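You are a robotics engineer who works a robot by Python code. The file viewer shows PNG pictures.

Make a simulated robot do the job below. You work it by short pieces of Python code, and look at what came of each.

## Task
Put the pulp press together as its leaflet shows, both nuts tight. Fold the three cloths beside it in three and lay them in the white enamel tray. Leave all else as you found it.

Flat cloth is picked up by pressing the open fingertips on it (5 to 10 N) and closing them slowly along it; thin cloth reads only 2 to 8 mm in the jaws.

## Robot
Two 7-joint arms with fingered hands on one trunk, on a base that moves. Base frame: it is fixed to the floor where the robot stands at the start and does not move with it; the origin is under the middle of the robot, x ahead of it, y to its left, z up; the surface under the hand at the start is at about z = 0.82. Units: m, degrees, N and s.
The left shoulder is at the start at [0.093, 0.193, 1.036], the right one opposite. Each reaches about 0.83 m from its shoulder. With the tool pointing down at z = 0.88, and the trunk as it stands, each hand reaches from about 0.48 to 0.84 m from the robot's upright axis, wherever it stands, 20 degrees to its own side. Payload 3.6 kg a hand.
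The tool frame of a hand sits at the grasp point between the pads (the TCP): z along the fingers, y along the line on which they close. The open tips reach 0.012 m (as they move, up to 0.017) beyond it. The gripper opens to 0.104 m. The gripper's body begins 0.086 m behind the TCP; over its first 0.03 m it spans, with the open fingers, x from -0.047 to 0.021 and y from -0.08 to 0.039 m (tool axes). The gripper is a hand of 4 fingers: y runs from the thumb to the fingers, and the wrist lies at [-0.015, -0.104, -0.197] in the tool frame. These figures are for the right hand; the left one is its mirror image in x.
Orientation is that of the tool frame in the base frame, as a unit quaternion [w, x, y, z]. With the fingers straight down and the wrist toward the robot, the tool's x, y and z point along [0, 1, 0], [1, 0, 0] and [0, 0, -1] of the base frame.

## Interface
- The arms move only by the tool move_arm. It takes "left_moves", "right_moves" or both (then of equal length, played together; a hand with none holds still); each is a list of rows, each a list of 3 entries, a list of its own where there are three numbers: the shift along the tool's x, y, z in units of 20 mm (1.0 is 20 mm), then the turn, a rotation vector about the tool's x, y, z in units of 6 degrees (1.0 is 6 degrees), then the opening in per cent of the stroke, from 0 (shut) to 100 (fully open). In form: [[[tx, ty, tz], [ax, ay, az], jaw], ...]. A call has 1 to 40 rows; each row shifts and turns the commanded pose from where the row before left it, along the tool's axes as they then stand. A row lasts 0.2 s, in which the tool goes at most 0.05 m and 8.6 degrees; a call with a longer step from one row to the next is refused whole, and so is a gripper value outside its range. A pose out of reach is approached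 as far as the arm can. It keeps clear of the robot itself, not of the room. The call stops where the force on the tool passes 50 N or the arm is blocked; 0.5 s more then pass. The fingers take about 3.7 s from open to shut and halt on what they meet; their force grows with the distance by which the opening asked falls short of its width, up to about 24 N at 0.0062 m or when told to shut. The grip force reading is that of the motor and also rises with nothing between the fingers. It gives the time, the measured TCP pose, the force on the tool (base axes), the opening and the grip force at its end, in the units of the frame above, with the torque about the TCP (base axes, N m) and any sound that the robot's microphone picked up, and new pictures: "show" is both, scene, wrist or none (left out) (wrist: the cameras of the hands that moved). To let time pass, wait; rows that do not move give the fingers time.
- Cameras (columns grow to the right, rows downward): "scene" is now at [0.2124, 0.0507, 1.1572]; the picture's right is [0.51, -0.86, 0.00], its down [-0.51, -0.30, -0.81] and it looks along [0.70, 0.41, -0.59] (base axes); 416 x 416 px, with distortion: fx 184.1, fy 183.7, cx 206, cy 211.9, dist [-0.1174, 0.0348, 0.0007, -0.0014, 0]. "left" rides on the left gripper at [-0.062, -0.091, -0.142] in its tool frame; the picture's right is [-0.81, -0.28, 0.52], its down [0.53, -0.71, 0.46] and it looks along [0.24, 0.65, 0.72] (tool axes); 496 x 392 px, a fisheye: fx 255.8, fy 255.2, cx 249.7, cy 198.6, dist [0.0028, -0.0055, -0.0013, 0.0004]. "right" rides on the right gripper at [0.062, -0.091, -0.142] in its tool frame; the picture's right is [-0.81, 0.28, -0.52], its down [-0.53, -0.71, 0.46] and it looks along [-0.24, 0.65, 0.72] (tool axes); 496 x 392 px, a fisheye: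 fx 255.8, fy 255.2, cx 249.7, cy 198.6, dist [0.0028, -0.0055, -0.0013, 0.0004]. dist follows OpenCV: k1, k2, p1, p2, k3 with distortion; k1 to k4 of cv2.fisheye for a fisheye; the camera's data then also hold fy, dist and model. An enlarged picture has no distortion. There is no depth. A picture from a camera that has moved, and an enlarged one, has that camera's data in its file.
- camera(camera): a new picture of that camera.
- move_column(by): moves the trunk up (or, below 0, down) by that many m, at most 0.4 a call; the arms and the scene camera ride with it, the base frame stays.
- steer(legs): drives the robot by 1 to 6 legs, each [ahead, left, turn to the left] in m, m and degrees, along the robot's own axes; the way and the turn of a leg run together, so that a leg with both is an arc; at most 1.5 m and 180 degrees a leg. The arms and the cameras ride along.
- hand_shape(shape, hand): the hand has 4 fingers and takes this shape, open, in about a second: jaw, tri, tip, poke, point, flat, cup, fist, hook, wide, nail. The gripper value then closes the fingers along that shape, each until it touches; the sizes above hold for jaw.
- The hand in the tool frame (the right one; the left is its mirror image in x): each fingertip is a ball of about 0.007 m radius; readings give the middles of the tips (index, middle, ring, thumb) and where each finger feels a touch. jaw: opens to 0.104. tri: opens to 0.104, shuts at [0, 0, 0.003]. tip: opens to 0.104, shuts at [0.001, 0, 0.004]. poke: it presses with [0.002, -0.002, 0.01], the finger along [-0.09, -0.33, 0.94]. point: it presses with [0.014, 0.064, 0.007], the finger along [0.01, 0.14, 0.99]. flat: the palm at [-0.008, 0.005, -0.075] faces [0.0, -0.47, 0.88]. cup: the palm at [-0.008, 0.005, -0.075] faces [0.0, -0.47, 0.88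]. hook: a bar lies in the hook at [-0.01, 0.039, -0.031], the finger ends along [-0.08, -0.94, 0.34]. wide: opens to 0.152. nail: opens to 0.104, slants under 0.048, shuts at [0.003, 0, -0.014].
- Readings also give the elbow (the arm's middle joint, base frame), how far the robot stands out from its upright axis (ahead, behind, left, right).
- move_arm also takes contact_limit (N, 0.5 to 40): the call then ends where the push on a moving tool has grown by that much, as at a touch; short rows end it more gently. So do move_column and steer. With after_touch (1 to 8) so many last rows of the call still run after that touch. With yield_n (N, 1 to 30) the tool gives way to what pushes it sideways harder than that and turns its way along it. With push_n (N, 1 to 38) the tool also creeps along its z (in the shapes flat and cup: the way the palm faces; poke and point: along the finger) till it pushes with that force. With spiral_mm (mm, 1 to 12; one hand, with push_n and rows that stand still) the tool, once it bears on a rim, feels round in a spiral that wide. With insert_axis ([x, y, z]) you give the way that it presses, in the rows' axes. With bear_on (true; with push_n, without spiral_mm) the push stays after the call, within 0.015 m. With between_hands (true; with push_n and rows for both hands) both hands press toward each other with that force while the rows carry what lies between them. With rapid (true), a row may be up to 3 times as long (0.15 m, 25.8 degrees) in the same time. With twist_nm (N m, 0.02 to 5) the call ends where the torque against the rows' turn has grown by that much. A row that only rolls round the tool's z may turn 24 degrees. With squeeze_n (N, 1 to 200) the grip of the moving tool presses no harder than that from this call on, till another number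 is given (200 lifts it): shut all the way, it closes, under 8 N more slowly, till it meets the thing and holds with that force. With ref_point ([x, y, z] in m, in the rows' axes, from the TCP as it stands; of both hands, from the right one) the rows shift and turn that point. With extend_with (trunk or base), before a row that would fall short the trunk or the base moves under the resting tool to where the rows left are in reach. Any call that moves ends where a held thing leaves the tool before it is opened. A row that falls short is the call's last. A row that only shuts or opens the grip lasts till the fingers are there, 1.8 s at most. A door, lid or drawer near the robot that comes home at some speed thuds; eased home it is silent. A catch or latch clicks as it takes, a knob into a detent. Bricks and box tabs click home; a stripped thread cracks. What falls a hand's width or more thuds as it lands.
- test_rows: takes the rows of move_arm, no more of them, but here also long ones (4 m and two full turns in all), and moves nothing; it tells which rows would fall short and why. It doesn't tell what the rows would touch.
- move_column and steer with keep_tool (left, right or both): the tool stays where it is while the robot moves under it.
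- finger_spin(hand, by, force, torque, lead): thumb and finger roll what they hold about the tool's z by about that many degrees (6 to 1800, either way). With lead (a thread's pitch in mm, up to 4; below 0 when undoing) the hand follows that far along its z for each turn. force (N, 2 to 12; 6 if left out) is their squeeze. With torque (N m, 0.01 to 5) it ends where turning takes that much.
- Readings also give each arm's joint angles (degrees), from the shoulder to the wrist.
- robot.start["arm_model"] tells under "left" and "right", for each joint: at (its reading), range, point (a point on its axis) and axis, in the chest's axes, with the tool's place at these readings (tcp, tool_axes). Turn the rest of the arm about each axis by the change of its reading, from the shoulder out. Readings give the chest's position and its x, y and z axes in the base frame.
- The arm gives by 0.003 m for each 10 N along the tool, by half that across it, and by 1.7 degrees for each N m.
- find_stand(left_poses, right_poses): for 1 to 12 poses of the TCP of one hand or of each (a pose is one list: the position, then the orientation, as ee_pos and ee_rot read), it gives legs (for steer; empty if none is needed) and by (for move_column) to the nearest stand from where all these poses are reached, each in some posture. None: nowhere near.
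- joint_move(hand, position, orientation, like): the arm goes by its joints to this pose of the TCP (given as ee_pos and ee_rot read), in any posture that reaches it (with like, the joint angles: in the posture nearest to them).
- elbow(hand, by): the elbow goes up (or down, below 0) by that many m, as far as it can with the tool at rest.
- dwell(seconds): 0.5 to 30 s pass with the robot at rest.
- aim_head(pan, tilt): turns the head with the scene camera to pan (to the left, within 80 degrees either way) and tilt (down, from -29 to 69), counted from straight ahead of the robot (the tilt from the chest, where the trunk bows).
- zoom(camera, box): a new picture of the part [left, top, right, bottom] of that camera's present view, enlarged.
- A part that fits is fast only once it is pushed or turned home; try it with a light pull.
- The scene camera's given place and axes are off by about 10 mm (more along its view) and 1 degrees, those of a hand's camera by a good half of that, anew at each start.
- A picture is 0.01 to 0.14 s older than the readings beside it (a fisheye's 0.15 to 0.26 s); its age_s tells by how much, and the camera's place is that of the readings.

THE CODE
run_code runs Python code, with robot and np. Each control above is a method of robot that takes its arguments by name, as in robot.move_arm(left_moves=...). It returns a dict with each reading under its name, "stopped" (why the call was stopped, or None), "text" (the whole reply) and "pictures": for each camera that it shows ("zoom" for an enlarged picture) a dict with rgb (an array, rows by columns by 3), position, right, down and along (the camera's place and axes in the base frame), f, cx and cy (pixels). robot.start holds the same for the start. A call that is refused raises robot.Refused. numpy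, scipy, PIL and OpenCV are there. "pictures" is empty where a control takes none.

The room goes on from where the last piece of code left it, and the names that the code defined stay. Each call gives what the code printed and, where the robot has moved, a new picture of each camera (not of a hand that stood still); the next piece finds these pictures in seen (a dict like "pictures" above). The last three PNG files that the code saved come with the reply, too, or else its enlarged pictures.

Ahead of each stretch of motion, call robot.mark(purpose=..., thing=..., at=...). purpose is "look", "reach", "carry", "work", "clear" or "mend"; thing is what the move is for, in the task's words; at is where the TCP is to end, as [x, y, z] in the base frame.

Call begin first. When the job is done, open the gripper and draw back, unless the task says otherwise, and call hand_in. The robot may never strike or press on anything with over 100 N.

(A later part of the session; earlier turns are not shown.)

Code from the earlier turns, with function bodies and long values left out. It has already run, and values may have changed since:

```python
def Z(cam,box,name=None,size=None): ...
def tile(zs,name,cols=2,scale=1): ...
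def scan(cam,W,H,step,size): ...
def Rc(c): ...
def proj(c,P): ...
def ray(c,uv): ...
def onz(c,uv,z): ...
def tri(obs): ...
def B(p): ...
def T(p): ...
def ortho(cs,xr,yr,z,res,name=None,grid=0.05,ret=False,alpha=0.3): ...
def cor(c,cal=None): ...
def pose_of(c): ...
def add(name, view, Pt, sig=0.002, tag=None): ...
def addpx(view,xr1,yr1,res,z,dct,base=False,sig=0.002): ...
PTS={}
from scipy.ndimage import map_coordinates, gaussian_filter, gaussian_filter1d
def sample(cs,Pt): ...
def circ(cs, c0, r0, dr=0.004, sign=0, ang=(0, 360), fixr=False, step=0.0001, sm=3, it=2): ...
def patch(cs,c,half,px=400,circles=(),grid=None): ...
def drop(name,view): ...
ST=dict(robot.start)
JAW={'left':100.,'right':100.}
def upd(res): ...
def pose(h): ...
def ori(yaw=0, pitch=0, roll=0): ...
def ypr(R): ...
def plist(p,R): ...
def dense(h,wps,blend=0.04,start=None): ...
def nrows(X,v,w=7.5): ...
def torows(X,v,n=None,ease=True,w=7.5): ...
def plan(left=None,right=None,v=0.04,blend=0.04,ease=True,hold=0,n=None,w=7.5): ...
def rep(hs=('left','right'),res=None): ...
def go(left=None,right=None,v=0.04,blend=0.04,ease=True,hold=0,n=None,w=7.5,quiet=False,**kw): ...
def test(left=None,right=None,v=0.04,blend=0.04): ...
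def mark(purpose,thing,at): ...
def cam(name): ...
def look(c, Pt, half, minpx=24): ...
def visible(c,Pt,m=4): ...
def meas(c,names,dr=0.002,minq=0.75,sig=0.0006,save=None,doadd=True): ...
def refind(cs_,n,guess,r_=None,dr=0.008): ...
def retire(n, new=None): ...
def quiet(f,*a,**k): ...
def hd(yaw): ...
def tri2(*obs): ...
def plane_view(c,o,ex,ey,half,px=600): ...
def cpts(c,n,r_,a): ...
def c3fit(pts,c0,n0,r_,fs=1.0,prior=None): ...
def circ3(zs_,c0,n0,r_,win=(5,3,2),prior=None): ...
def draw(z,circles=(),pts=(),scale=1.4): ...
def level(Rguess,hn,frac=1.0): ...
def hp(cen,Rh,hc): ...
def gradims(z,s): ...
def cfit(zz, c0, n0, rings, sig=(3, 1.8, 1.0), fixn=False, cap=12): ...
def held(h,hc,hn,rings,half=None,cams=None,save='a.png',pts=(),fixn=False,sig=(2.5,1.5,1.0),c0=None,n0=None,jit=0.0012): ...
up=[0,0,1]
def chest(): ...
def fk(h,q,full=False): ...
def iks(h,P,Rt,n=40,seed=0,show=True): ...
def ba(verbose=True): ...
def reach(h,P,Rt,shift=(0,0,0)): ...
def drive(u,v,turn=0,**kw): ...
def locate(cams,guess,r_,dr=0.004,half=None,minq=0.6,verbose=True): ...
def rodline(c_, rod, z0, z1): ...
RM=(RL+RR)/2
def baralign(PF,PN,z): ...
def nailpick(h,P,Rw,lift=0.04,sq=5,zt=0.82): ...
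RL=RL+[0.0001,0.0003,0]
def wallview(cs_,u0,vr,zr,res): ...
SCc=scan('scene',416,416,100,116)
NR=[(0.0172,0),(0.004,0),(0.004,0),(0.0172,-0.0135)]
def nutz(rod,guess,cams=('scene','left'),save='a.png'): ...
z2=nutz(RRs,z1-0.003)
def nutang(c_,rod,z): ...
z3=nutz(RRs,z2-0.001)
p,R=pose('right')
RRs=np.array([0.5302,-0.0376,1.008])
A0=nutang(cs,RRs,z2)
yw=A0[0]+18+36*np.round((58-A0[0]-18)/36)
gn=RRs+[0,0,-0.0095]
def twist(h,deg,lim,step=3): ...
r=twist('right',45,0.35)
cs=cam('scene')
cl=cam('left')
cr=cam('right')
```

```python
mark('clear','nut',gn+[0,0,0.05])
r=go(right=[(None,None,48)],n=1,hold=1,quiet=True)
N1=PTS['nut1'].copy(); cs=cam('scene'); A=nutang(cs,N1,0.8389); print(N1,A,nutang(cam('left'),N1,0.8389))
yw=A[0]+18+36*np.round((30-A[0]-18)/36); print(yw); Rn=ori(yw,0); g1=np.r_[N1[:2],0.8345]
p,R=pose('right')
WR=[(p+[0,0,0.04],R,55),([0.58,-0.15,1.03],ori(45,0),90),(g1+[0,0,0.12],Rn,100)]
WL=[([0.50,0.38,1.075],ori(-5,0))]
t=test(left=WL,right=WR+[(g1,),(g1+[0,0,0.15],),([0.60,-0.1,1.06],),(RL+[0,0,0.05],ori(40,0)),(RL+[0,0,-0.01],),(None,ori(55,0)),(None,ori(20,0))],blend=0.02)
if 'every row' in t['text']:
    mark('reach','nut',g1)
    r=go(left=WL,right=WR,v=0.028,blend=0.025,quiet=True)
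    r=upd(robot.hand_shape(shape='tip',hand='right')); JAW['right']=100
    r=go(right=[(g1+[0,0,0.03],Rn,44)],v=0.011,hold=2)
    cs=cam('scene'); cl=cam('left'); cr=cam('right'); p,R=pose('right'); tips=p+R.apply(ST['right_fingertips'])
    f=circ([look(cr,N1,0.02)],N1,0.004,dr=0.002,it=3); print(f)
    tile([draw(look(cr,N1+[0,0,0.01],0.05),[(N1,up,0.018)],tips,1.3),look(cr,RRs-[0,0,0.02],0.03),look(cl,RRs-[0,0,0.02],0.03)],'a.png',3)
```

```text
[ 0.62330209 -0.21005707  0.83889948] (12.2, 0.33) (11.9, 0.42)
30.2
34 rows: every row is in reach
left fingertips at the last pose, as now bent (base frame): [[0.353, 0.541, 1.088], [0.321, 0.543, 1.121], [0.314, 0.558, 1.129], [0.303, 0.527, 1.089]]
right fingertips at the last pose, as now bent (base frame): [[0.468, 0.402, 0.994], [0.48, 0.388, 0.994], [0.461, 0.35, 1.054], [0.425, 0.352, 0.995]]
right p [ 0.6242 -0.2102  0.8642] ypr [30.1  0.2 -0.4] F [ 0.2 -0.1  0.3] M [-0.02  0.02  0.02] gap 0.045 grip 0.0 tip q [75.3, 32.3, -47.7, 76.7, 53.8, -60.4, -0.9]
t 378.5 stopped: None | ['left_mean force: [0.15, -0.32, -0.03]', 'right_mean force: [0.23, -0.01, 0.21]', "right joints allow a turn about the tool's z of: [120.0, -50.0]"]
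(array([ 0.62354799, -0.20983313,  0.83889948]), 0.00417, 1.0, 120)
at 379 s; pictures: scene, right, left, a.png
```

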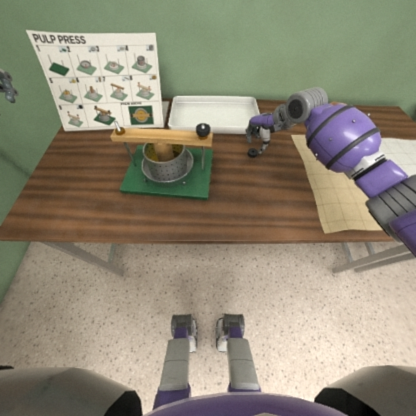

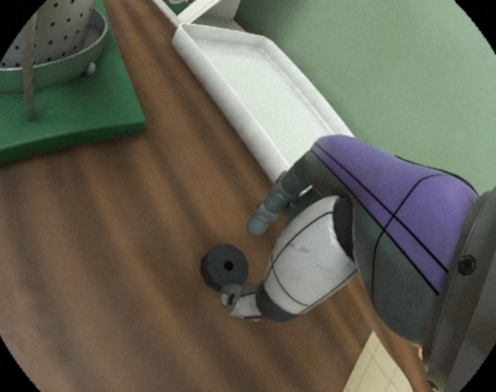

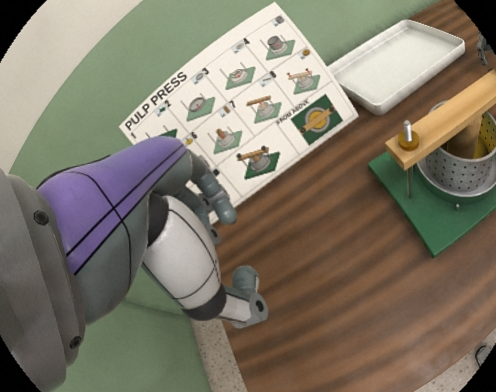

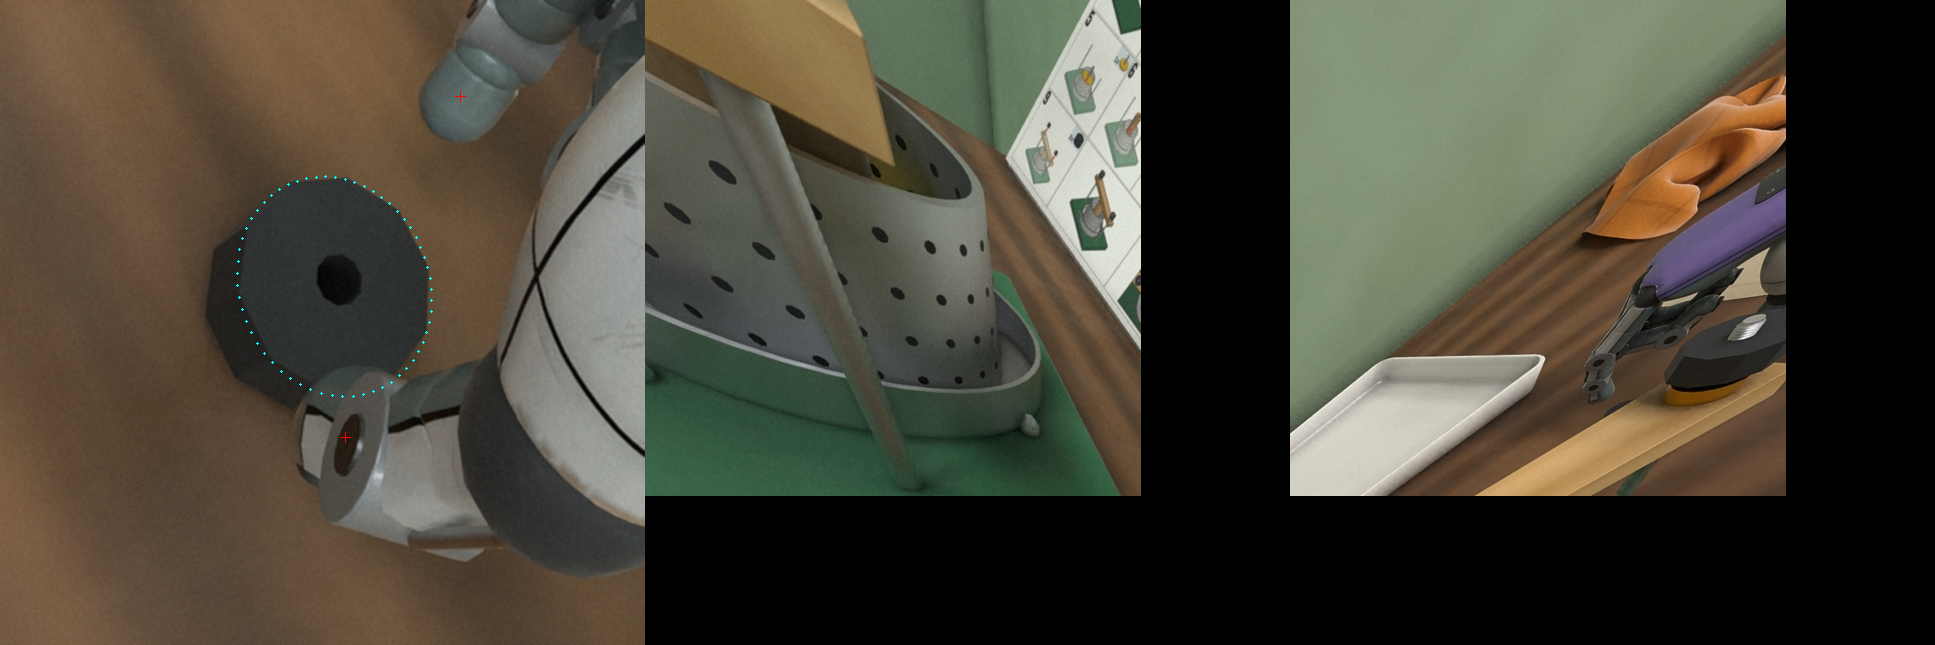

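```python
g1=np.r_[f[0][:2],0.834]+0.0005*hd(30)
r=go(right=[(g1,Rn,42)],v=0.01,quiet=True)
r=go(right=[(None,None,0)],n=1,hold=1,squeeze_n=9); print(ST['right_fingertips'])
p,R=pose('right'); NC=R.inv().apply(f[0]-p); NN=np.array([0,0.03,-1.0]); NB=NC+[0,0,0.019]
mark('carry','nut',RL+[0,0,-0.007])
RLs=np.array([0.5539,0.1850,1.008]); Rn=level(ori(45,0),NN)
W=[(p+[0,0,0.06],),([0.615,-0.17,1.03],ori(35,0)),([0.59,0.0,1.065],ori(42,1)),hp(RLs+[0,-0.01,0.035],Rn,NB),hp(RLs+[0,0,0.008],Rn,NB)]
r=go(right=W,v=0.025,blend=0.02,hold=2)
c,n,zz=held('right',NC,NN/np.linalg.norm(NN),NR,cams=('scene','left','right'),half=0.04,sig=(4,2,1.2),pts=[RLs],jit=0.001)
c2,n2,q_=cfit(zz[:2],c,n,NR,sig=(2,1.2)); print(c2,n2,q_)
off=c2-0.019*n2-RLs; print(off,[rodline(cam(k),RLs,0.985,0.998) for k in ('scene','left','right')])
```

```text
right p [ 0.6242 -0.2098  0.8339] ypr [30.6 -0.1  0.2] F [ 0.2 -0.2 -0.1] M [ 0.01 -0.    0.03] gap 0.03 grip 8.5 tip q [73.5, 30.8, -47.9, 72.5, 54.3, -56.8, -4.1]
t 381.8 stopped: None | ['left_mean force: [0.12, -0.28, -0.05]', 'right_mean force: [0.22, -0.07, 0.06]', 'right_touch: [[0.0012, 0.0165, 0.0039], -, -, [0.0021, -0.0178, 0.0027]]', "right joints allow a turn about the tool's z of: [120.0, -50.0]"]
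[[0.0007, 0.0217, 0.0042], [-0.0089, -0.0031, -0.0543], [-0.0252, -0.0071, -0.0629], [0.0, -0.0228, 0.0026]]
right p [0.5548 0.1859 1.0298] ypr [44.8  1.8  0.2] F [ 0.4 -0.5  0.2] M [0.02 0.05 0.04] gap 0.0285 grip 9.0 tip q [110.8, -11.5, -77.4, 57.9, 63.1, -63.4, 25.8]
t 387.6 stopped: None | ['left_mean force: [0.0, -0.18, 0.11]', 'right_mean force: [0.42, -0.1, 0.0]', 'right_touch: [[0.0003, 0.0172, 0.0044], -, -, [0.0017, -0.0192, 0.0035]]', "right joints allow a turn about the tool's z of: [40.0, -40.0]"]
centre [0.5528 0.1858 1.0349] n [-0.05  -0.016  0.999] tilt 3.0 q [0.472, 0.472, 0.472, 0.472, 0.472] off the guess [-1.2  0.2  0.1]
[0.55275737 0.18576511 1.03486789] [-0.04321833 -0.02103934  0.99884409] 0.603
[-0.00032149  0.00116485  0.00788985] [(array([-0.48,  0.88]), 0.22, 7.8), (array([0.68, 0.74]), -0.33, 7.9), (array([-0.17,  0.99]), 0.12, 7.9)]
at 388 s; pictures: scene, right, a.png
```

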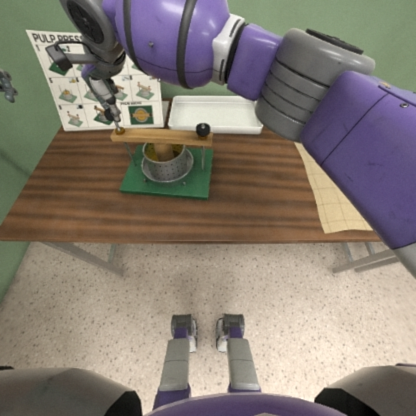

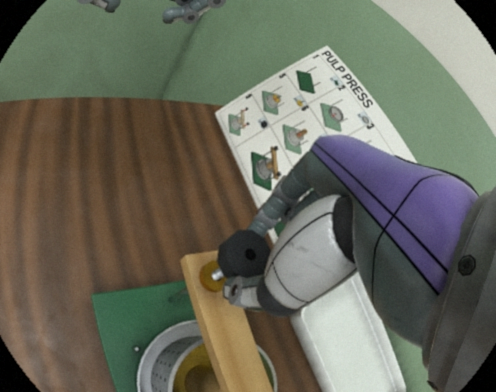

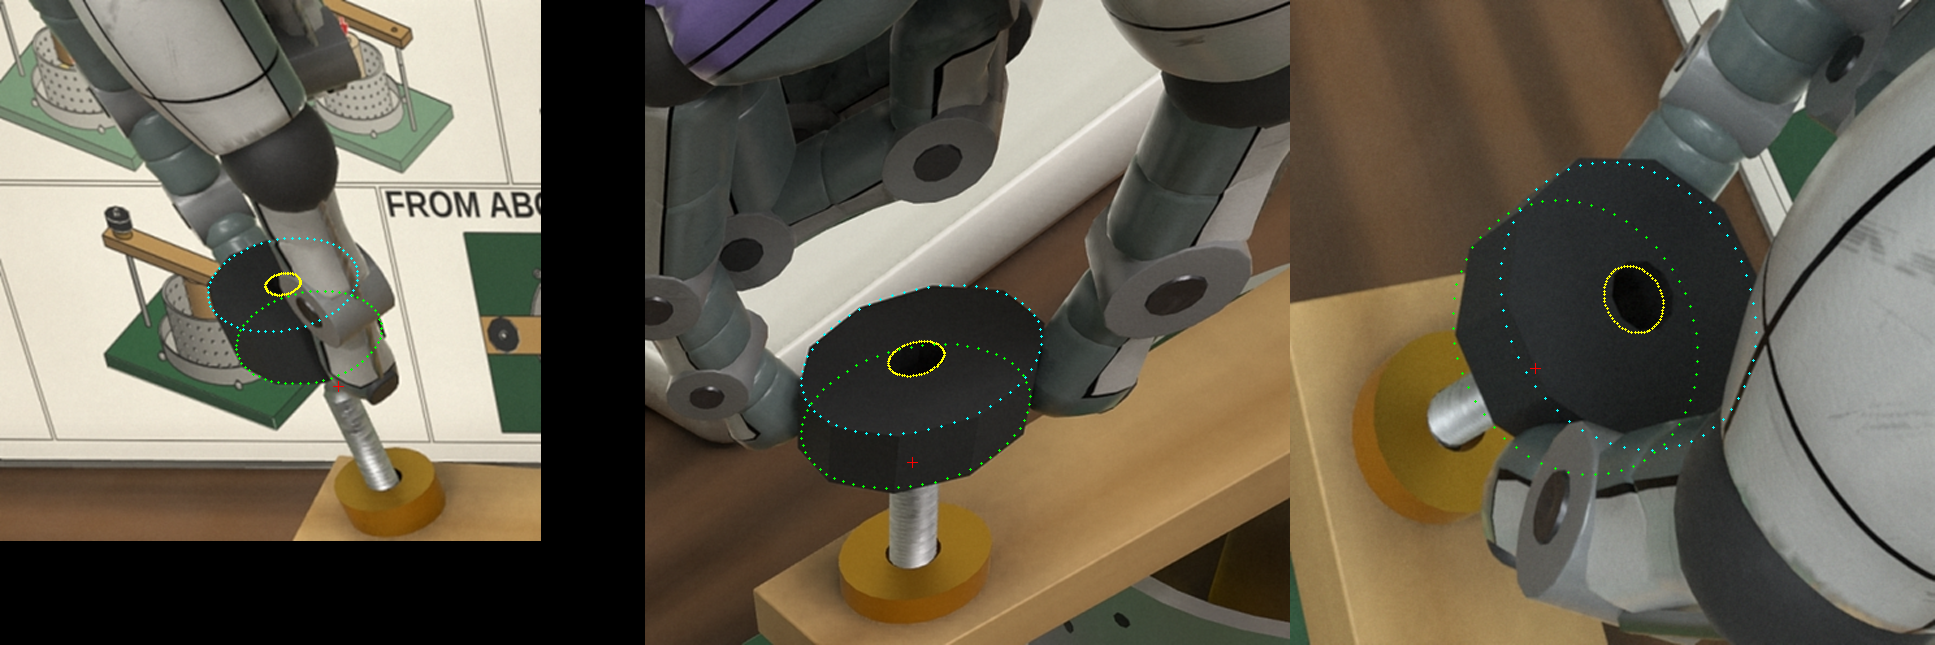

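```python
RLs=RLs+[-0.0004,0,0]
p,R=pose('right'); NC=R.inv().apply(c2-p); NN=R.inv().apply(n2); Rn=level(R,NN,0.85); NB=NC-0.019*NN
r=go(right=[hp(RLs+[0,0,0.003],Rn,NB)],n=3,hold=2)
c,n,zz=held('right',NC,NN,NR,cams=('scene','left'),half=0.04,sig=(3,2,1.2),pts=[RLs],jit=0.001,save='b.png')
off=c-0.019*n-RLs; print(off,[rodline(cam(k),RLs,0.985,0.998) for k in ('scene','left')])
if np.hypot(*off[:2])<0.0013:
    p,R=pose('right'); NC=R.inv().apply(c-p); NN=R.inv().apply(n); d=-np.r_[off[:2],0]*0.8
    mark('work','nut',RL+[0,0,-0.012])
    r=go(right=[(p+d+[0,0,-0.0015],),(p+d+[0,0,-0.028],)],v=0.002,blend=0.001,contact_limit=3)
    c,n,zz=held('right',NC,NN,NR,cams=('scene','left'),half=0.04,sig=(3,2,1.2),pts=[RLs],jit=0.001)
```

```text
right p [0.5549 0.1849 1.0252] ypr [44.9 -0.1  0.7] F [ 0.4 -0.1  0.1] M [-0.03  0.06  0.04] gap 0.0282 grip 9.1 tip q [113.3, -12.3, -81.8, 54.6, 69.7, -61.7, 24.6]
t 388.9 stopped: None | ['left_mean force: [-0.01, -0.03, 0.04]', 'right_mean force: [0.24, 0.08, 0.05]', 'right_touch: [[0.0004, 0.0168, 0.0038], -, -, [0.0021, -0.0188, 0.0022]]', "right joints allow a turn about the tool's z of: [40.0, -30.0]"]
centre [0.5531 0.1847 1.0303] n [-0.035 -0.014  0.999] tilt 2.2 q [0.613, 0.613, 0.613, 0.613, 0.613] off the guess [ 0.1 -0.2 -0.1]
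[ 0.00027241 -0.00003964  0.00326626] [(array([-0.48,  0.88]), 0.1, 7.8), (array([0.68, 0.73]), 0.17, 7.9)]
right p [0.5544 0.185  1.0011] ypr [44.9 -0.1  0.7] F [-0.4 -0.   1.5] M [-0.04 -0.03  0.  ] gap 0.03 grip 7.9 tip q [112.6, -12.0, -86.7, 54.8, 71.3, -57.6, 26.1]
t 392.8 stopped: stopped in row 17 (right hand): the force on the tool changed by as much as was asked; the commanded pose now lies on the row's line, as far along as the tool got | ['right_touch: [[-0.0005, 0.0167, 0.0038], -, -, [0.0012, -0.0182, 0.0032]]', "right joints allow a turn about the tool's z of: [40.0, -30.0]", "stopped in row 17 (right hand): the force on the tool changed by as much as was asked; the commanded pose now lies on the row's line, as far along as the tool got"]
centre [0.553  0.1852 1.007 ] n [-0.017  0.003  1.   ] tilt 1.0 q [0.648, 0.648, 0.648, 0.648, 0.648] off the guess [0.4 0.4 0.9]
at 393 s; pictures: scene, right, b.png, a.png
```

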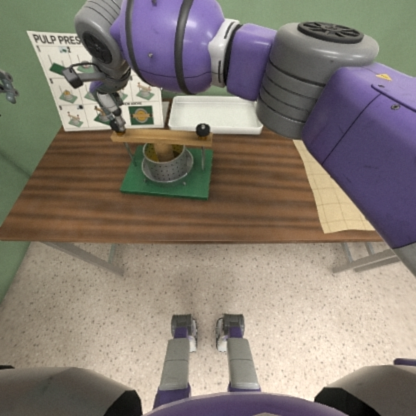

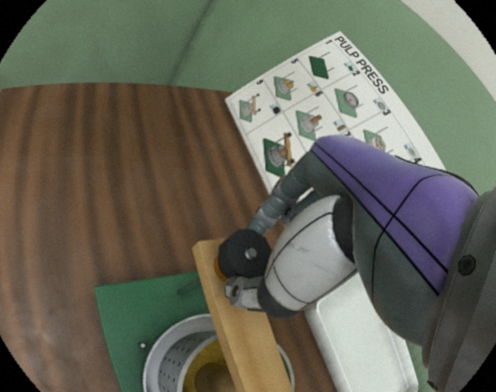

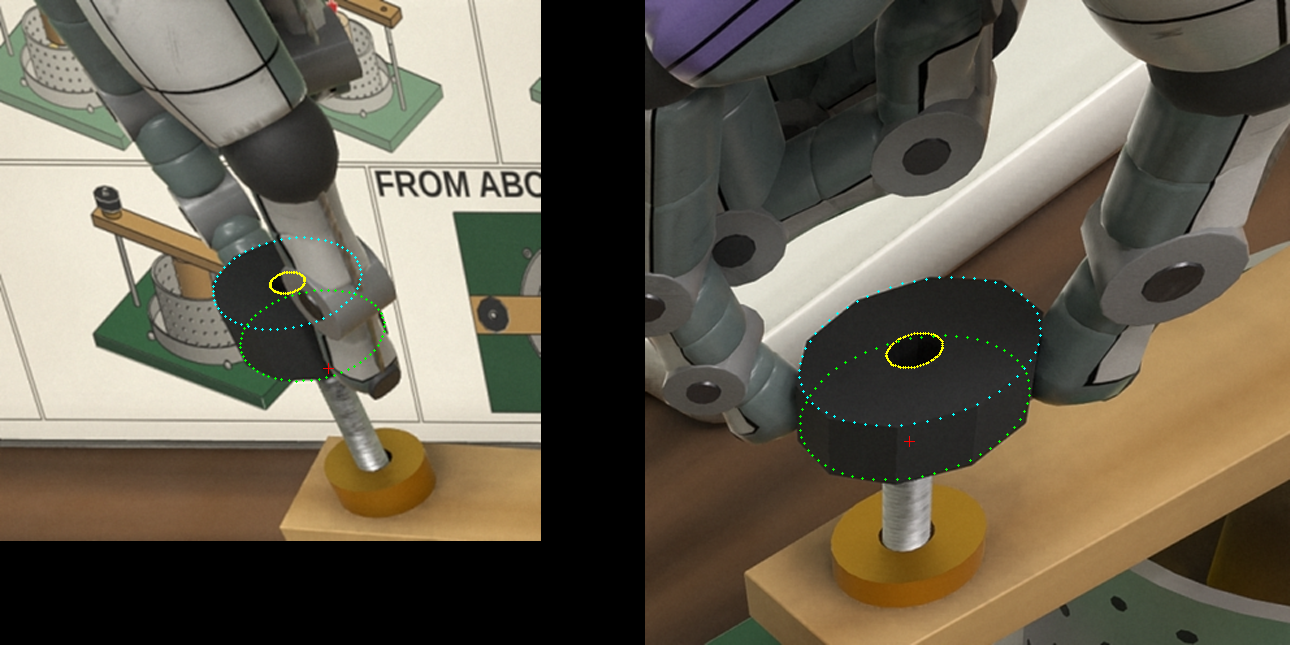

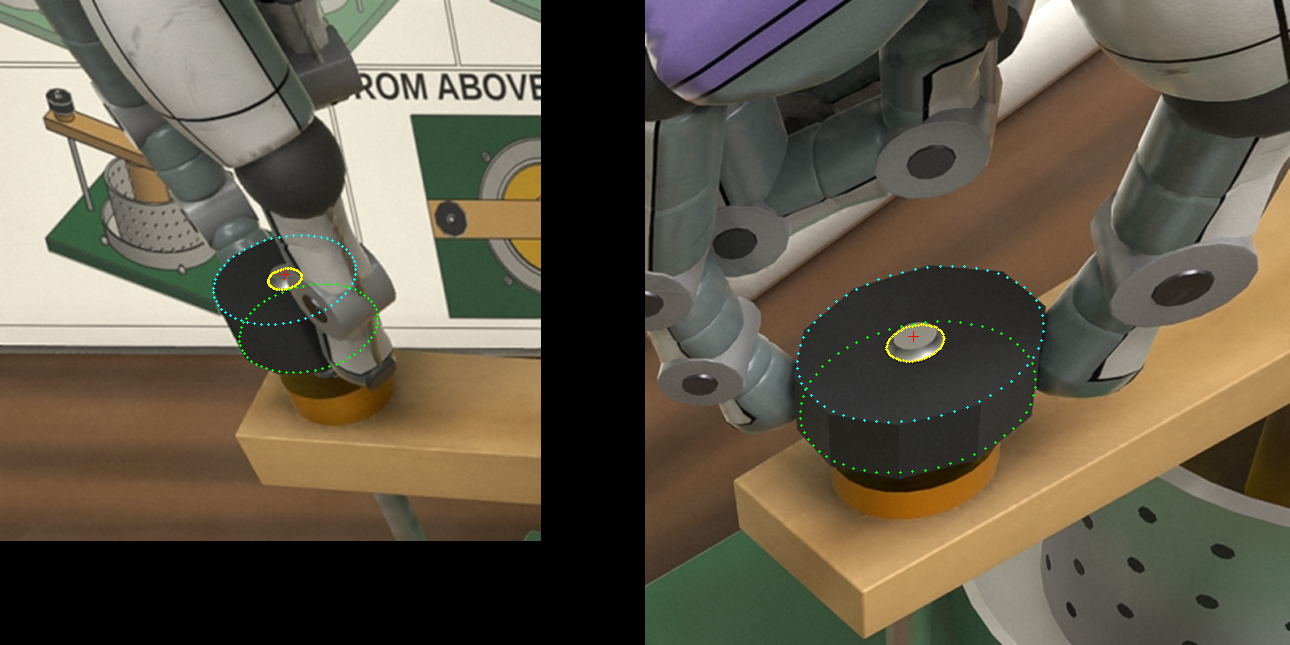

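```python
z0=c[2]
r=upd(robot.finger_spin(hand='right',by=1080,lead=1.7,force=6,torque=0.1)); rep(['right'],r)
z1=nutz(RLs,1.0017); print(z0-z1,nutang(cam('left'),RLs,z1))
```

```text
right p [0.5542 0.1846 0.9963] ypr [44.9 -0.1  0.7] F [-0.1  0.   0. ] M [-0.02 -0.02 -0.01] gap 0.0405 grip 0.0 tip q [112.1, -11.9, -86.9, 55.0, 70.8, -57.3, 26.2]
t 446.2 stopped: the twist at the wrist rose to the torque asked for | ['fingers rolled: 1048.0', 'strokes: 27', 'stopped: the twist at the wrist rose to the torque asked for']
centre [0.5529 0.1854 1.0018] n [0. 0. 1.] tilt 0.0 q [0.5, 0.5, 0.501, 0.501, 0.5] off the guess [-0.6  0.4  0.1]
0.005250261238214149 (29.3, 0.28)
at 446 s; pictures: scene, right, a.png
```

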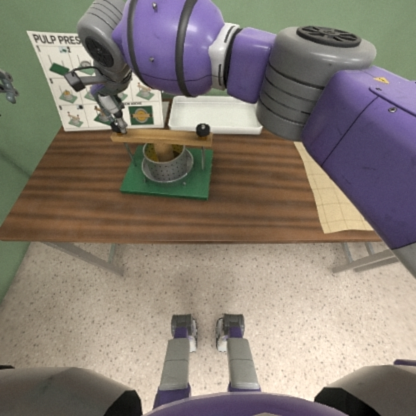

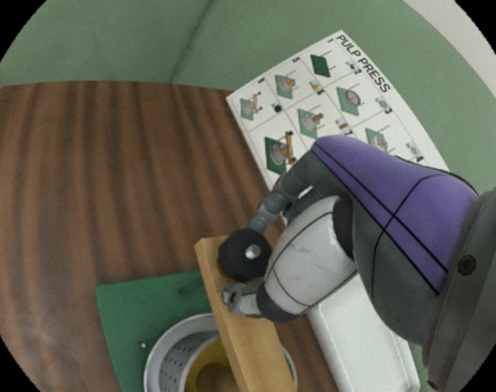

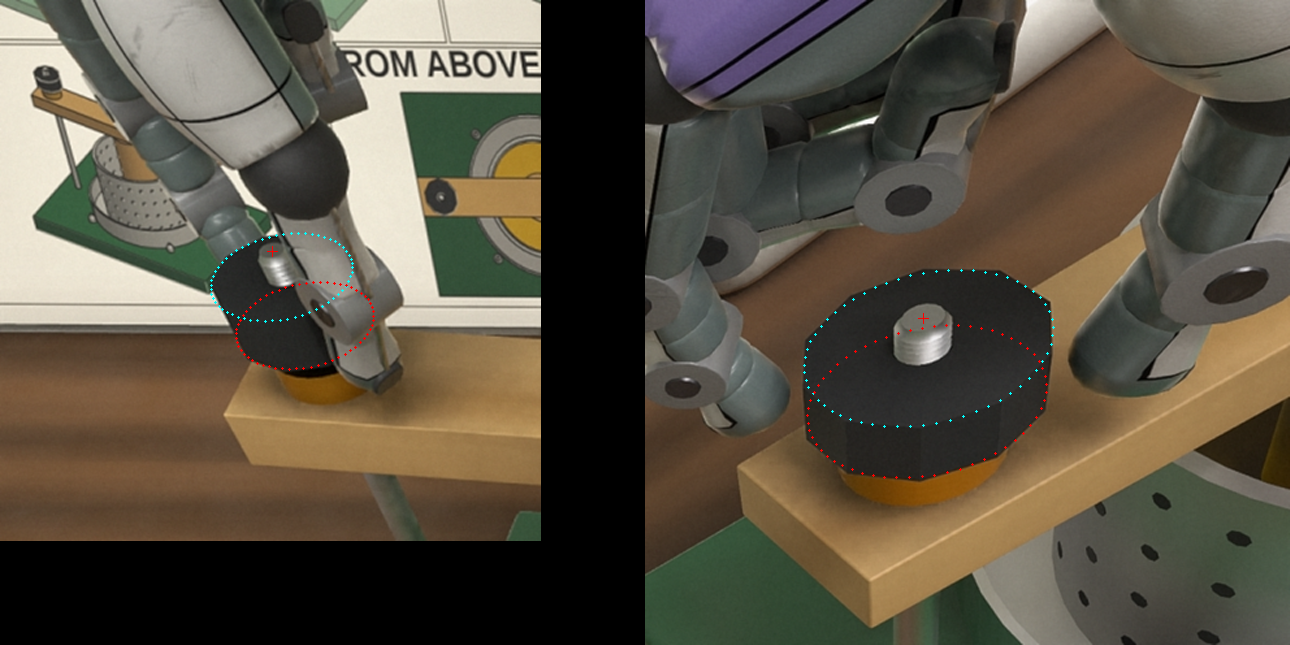

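```python
p,R=pose('right'); JAW['right']=40
r=go(right=[(p+[0,0,0.0015],R,38)],n=1,quiet=True)
r=go(right=[(None,None,0)],n=1,hold=3,squeeze_n=200); print(ST['right_fingertips'])
r=twist('right',24,0.3)
cs=cam('scene'); cl=cam('left'); cr=cam('right'); print(nutang(cl,RLs,z1),nutang(cs,RRs,z1))
tile([look(c_,RLs-[0,0,0.008],0.04) for c_ in (cs,cl,cr)],'a.png',3,1.3)
```

```text
right p [0.5545 0.1847 0.9976] ypr [44.9 -0.1  0.7] F [1.7 0.1 0. ] M [-0.02  0.04  0.03] gap 0.0288 grip 15.9 tip q [112.2, -11.9, -86.8, 55.0, 70.9, -57.4, 26.2]
t 448.8 stopped: None | ['left_mean force: [0.4, 0.06, -0.05]', 'right_mean force: [0.84, 0.39, 0.03]', 'right_touch: [[0.001, 0.0171, 0.0042], -, -, [0.0004, -0.0189, 0.0034]]', "right joints allow a turn about the tool's z of: [40.0, -30.0]"]
[[-0.0003, 0.02, 0.0039], [-0.0078, -0.0033, -0.0584], [-0.0247, -0.005, -0.0651], [-0.0012, -0.0241, 0.0032]]
right p [0.5546 0.1849 0.9972] ypr [22.7 -0.5  0.6] F [ 0.2 -0.7  0. ] M [0.04 0.03 0.34] gap 0.0252 grip 24.2 tip q [113.9, -15.9, -89.9, 55.3, 60.1, -66.2, 54.9]
t 451.4 stopped: stopped in row 8 (right hand): the torque grew by the amount asked; the commanded pose is now the measured one | ['right_touch: [[0.0011, 0.0148, 0.003], -, -, [-0.003, -0.0182, 0.0023]]', "right joints allow a turn about the tool's z of: [20.0, -60.0]", 'stopped in row 8 (right hand): the torque grew by the amount asked; the commanded pose is now the measured one']
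[[0.0004, 0.0195, 0.0026], [-0.0082, -0.0025, -0.0587], [-0.0253, -0.0034, -0.0665], [-0.0031, -0.0231, 0.0029]]
(27.3, 0.26) (21.9, 0.2)
at 451 s; pictures: scene, right, a.png
```

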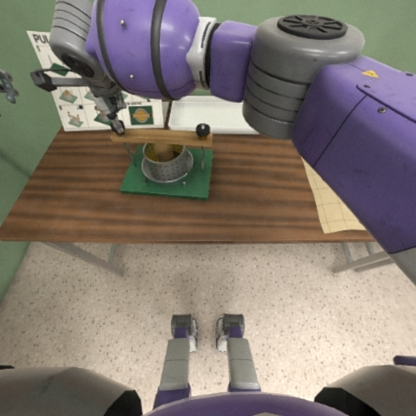

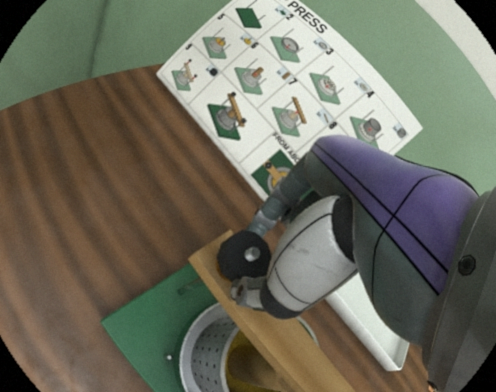

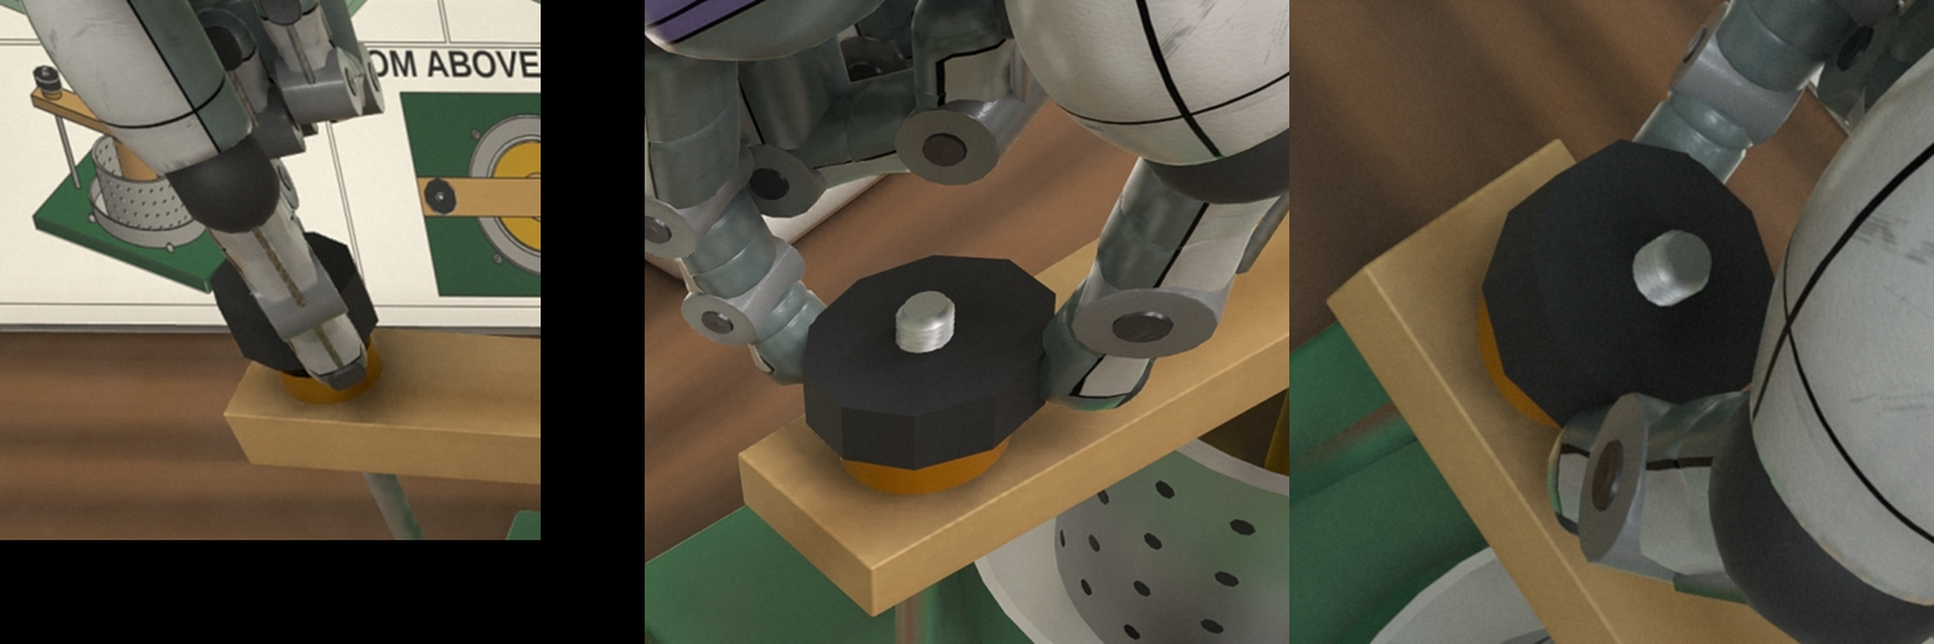

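```python
mark('clear','nut',[0.46,-0.17,1.06])
r=go(right=[(None,None,46)],n=1,hold=1,quiet=True)
p,R=pose('right')
r=go(right=[(p+[0,0,0.05],R,50),([0.52,0.10,1.07],ori(20,0),60),([0.47,-0.19,1.07],ori(15,0),80)],v=0.035,blend=0.025)
cs=cam('scene'); cl=cam('left'); cr=cam('right')
tile([look(cs,RM-[0,0,0.07],0.17),look(cl,RM-[0,0,0.06],0.14),look(cr,RM-[0,0,0.06],0.14)],'a.png',3,1.3)
o=ortho(SCc,(0.27,1.02),(-1.05,0.15),0.821,0.00075,'b.png',grid=0.05,alpha=0.2)
zt=look(cs,[0.86,-0.085,0.84],0.22); zt2=look(cr,[0.86,-0.085,0.84],0.2)
tile([ortho([z],(0.7,1.02),(-0.32,0.15),zz_,0.0006,grid=0.02,alpha=0.2) for zz_ in (0.824,0.855) for z in (zt,zt2)],'c.png',2)
```

```text
right p [ 0.4698 -0.19    1.0701] ypr [15.1 -0.   0.3] F [0.4 0.  0.2] M [-0.03  0.06  0.01] gap 0.0825 grip 0.1 tip q [120.1, 56.4, -82.5, 125.8, 68.7, -76.4, 56.8]
t 456.5 stopped: None | ["right joints allow a turn about the tool's z of: [150.0, -210.0]"]
at 456 s; pictures: scene, right, a.png, b.png, c.png
```

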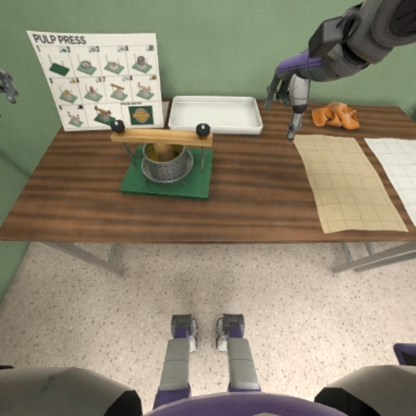

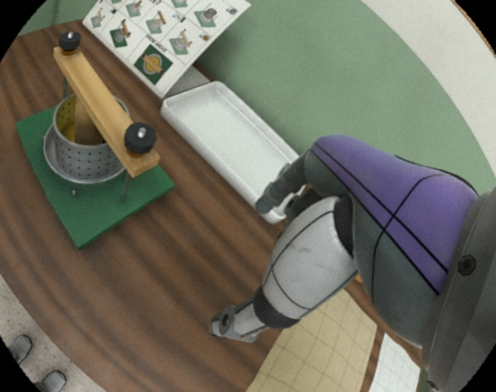

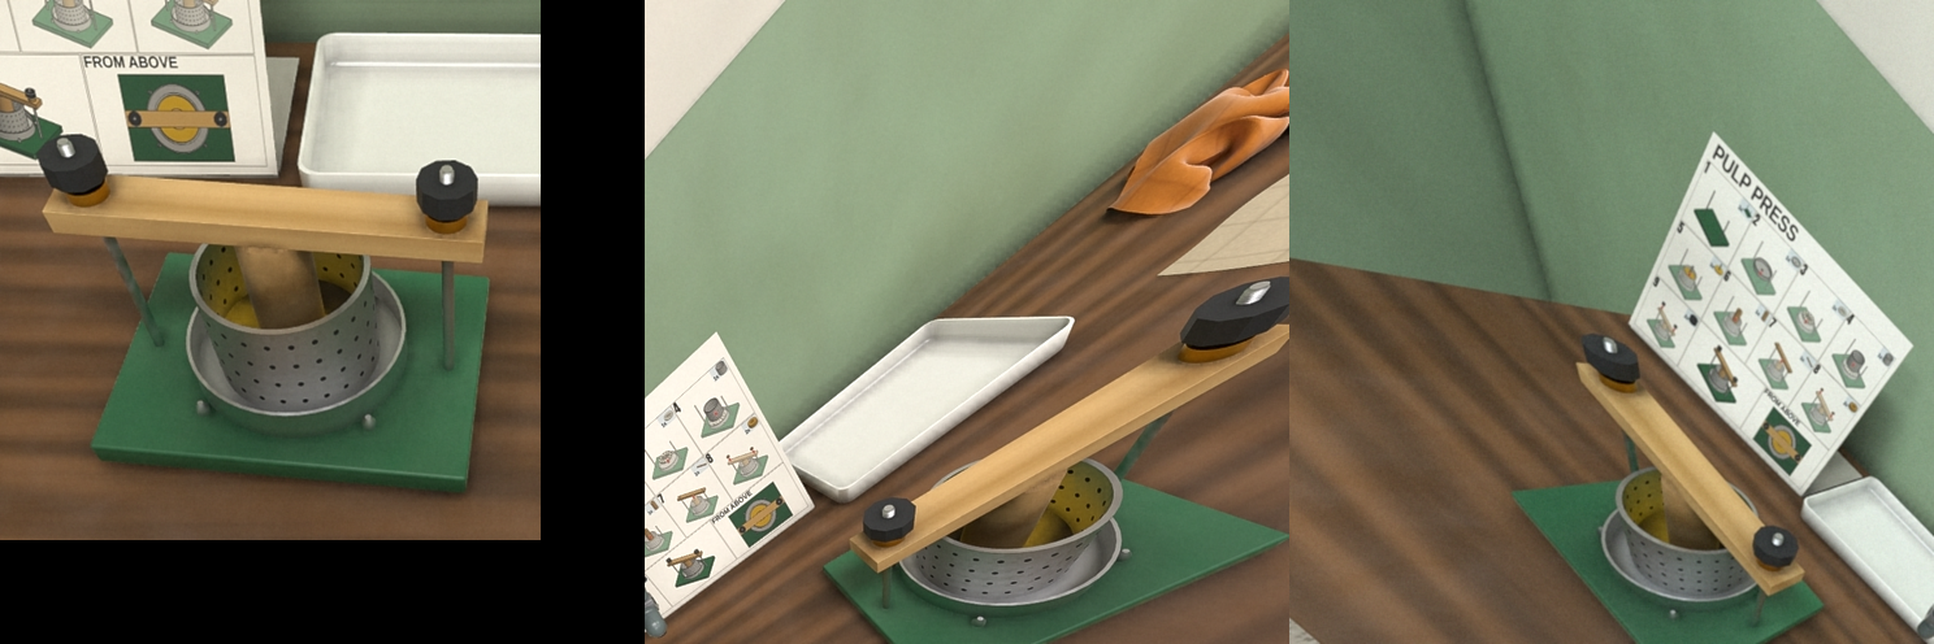

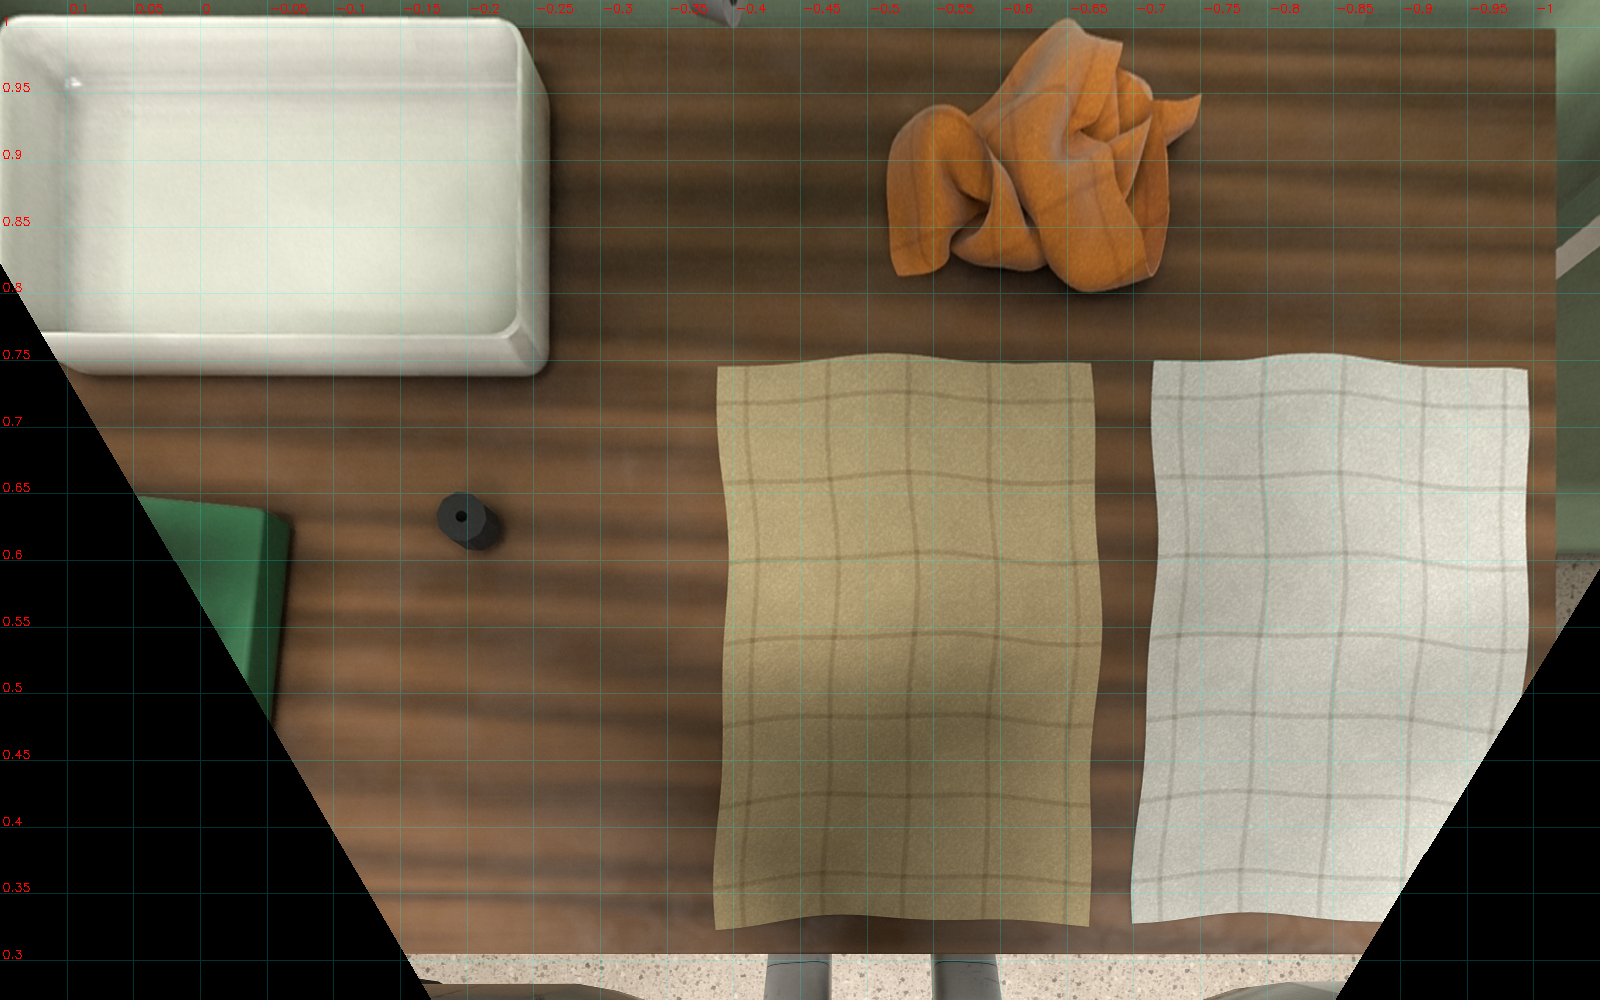

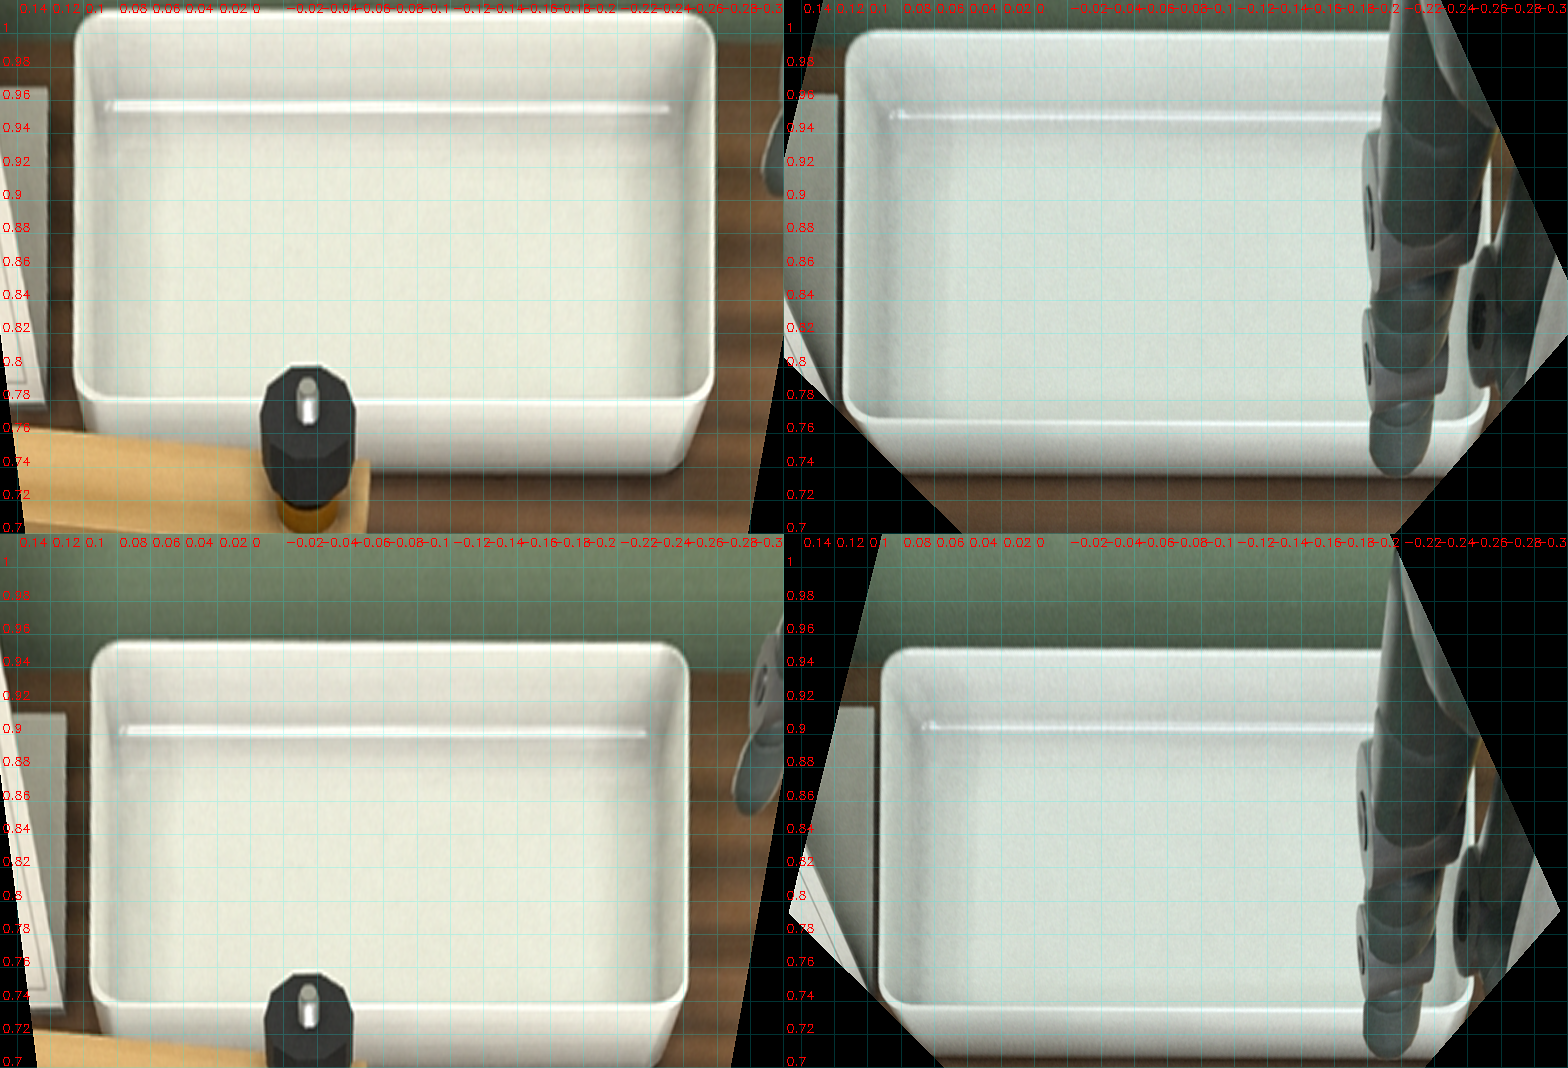

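```python
mark('reach','beige cloth',[0.352,-0.64,0.835])
r=drive(-0.03,-0.527)
for h in ('left','right'):
    r=upd(robot.hand_shape(shape='jaw',hand=h)); JAW[h]=100
gL=np.array([0.352,-0.423,0.86]); gR=np.array([0.353,-0.632,0.86])
WL=[([0.42,-0.33,0.99],ori(-8,0),70),(gL+[0.005,0,0.04],ori(-5,0),52),(gL,ori(-5,0),48)]
WR=[([0.41,-0.65,0.99],ori(10,0),70),(gR+[0.005,0,0.04],ori(5,0),52),(gR,ori(5,0),48)]
t=test(left=WL+[(gL-[0,0,0.03],)],right=WR+[(gR-[0,0,0.03],)])
if 'every row' in t['text']:
    r=go(left=WL,right=WR,v=0.03,blend=0.03,hold=2); print(ST['left_fingertips'],ST['right_fingertips'])
    cs=cam('scene'); cl=cam('left'); cr=cam('right')
    def tipsW(h):
        p,R=pose(h); return p+R.apply(ST[h+'_fingertips'])
    print(np.round(tipsW('left'),3),np.round(tipsW('right'),3))
    tile([draw(look(c_,np.r_[pose(h)[0][:2],0.83],0.07),[],np.c_[tipsW(h)[:,:2],np.full(4,0.821)],1.3) for c_,h in ((cl,'left'),(cr,'right'))],'a.png',2)
```

```text
robot at [-0.026 -0.537] 0.0
left p [ 0.4819 -0.097   1.0748] ypr [-4.8  0.2 -0. ] F [0.4 0.  0. ] M [0.04 0.04 0.  ] gap 0.0363 grip 0.1 nail q [64.4, 72.6, -13.9, 97.7, 73.9, -80.8, 7.3]
right p [ 0.4532 -0.6669  1.0699] ypr [15.3 -0.   0.3] F [ 0.4 -0.1 -0.2] M [0.01 0.02 0.01] gap 0.0825 grip 0.0 tip q [120.0, 56.4, -82.5, 125.9, 68.6, -76.4, 56.9]
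t 461.3 stopped: None | []
14 rows: every row is in reach
left fingertips at the last pose, as now bent (base frame): [[0.54, -0.255, 0.827], [0.535, -0.239, 0.826], [0.531, -0.223, 0.83], [0.425, -0.283, 0.829]]
right fingertips at the last pose, as now bent (base frame): [[0.608, -0.429, 0.827], [0.616, -0.445, 0.826], [0.621, -0.46, 0.829], [0.506, -0.486, 0.828]]
left p [ 0.3523 -0.4231  0.8594] ypr [-5.   0.2 -0.1] F [-0.  -0.1  0. ] M [ 0.06 -0.01  0.02] gap 0.0498 grip 0.2 jaw q [45.9, 43.7, -52.3, 139.3, 12.0, -91.2, 60.0]
right p [ 0.3534 -0.6319  0.8603] ypr [ 4.9  0.2 -0.1] F [ 0.2 -0.3  0.1] M [0.02 0.02 0.03] gap 0.0498 grip 0.0 jaw q [91.6, 48.7, -101.6, 138.8, 20.1, -84.1, 93.1]
t 467.4 stopped: None | ['left_mean force: [0.3, 0.06, 0.01]', 'right_mean force: [0.33, -0.06, 0.08]', "left joints allow a turn about the tool's z of: [260.0, -30.0]", "right joints allow a turn about the tool's z of: [70.0, -70.0]"]
[[-0.006, 0.032, 0.0045], [0.0112, 0.0321, 0.0036], [0.0267, 0.0332, 0.0], [0.0, -0.033, 0.0024]] [[0.0055, 0.0316, 0.0039], [-0.0109, 0.032, 0.0045], [-0.0274, 0.0333, -0.0002], [0.0002, -0.0326, 0.0029]]
[[ 0.384 -0.432  0.855]
 [ 0.385 -0.415  0.856]
 [ 0.388 -0.399  0.859]
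 [ 0.319 -0.42   0.857]] [[ 0.384 -0.624  0.857]
 [ 0.386 -0.64   0.856]
 [ 0.389 -0.656  0.861]
 [ 0.321 -0.635  0.857]]
at 467 s; pictures: scene, right, left, a.png
```

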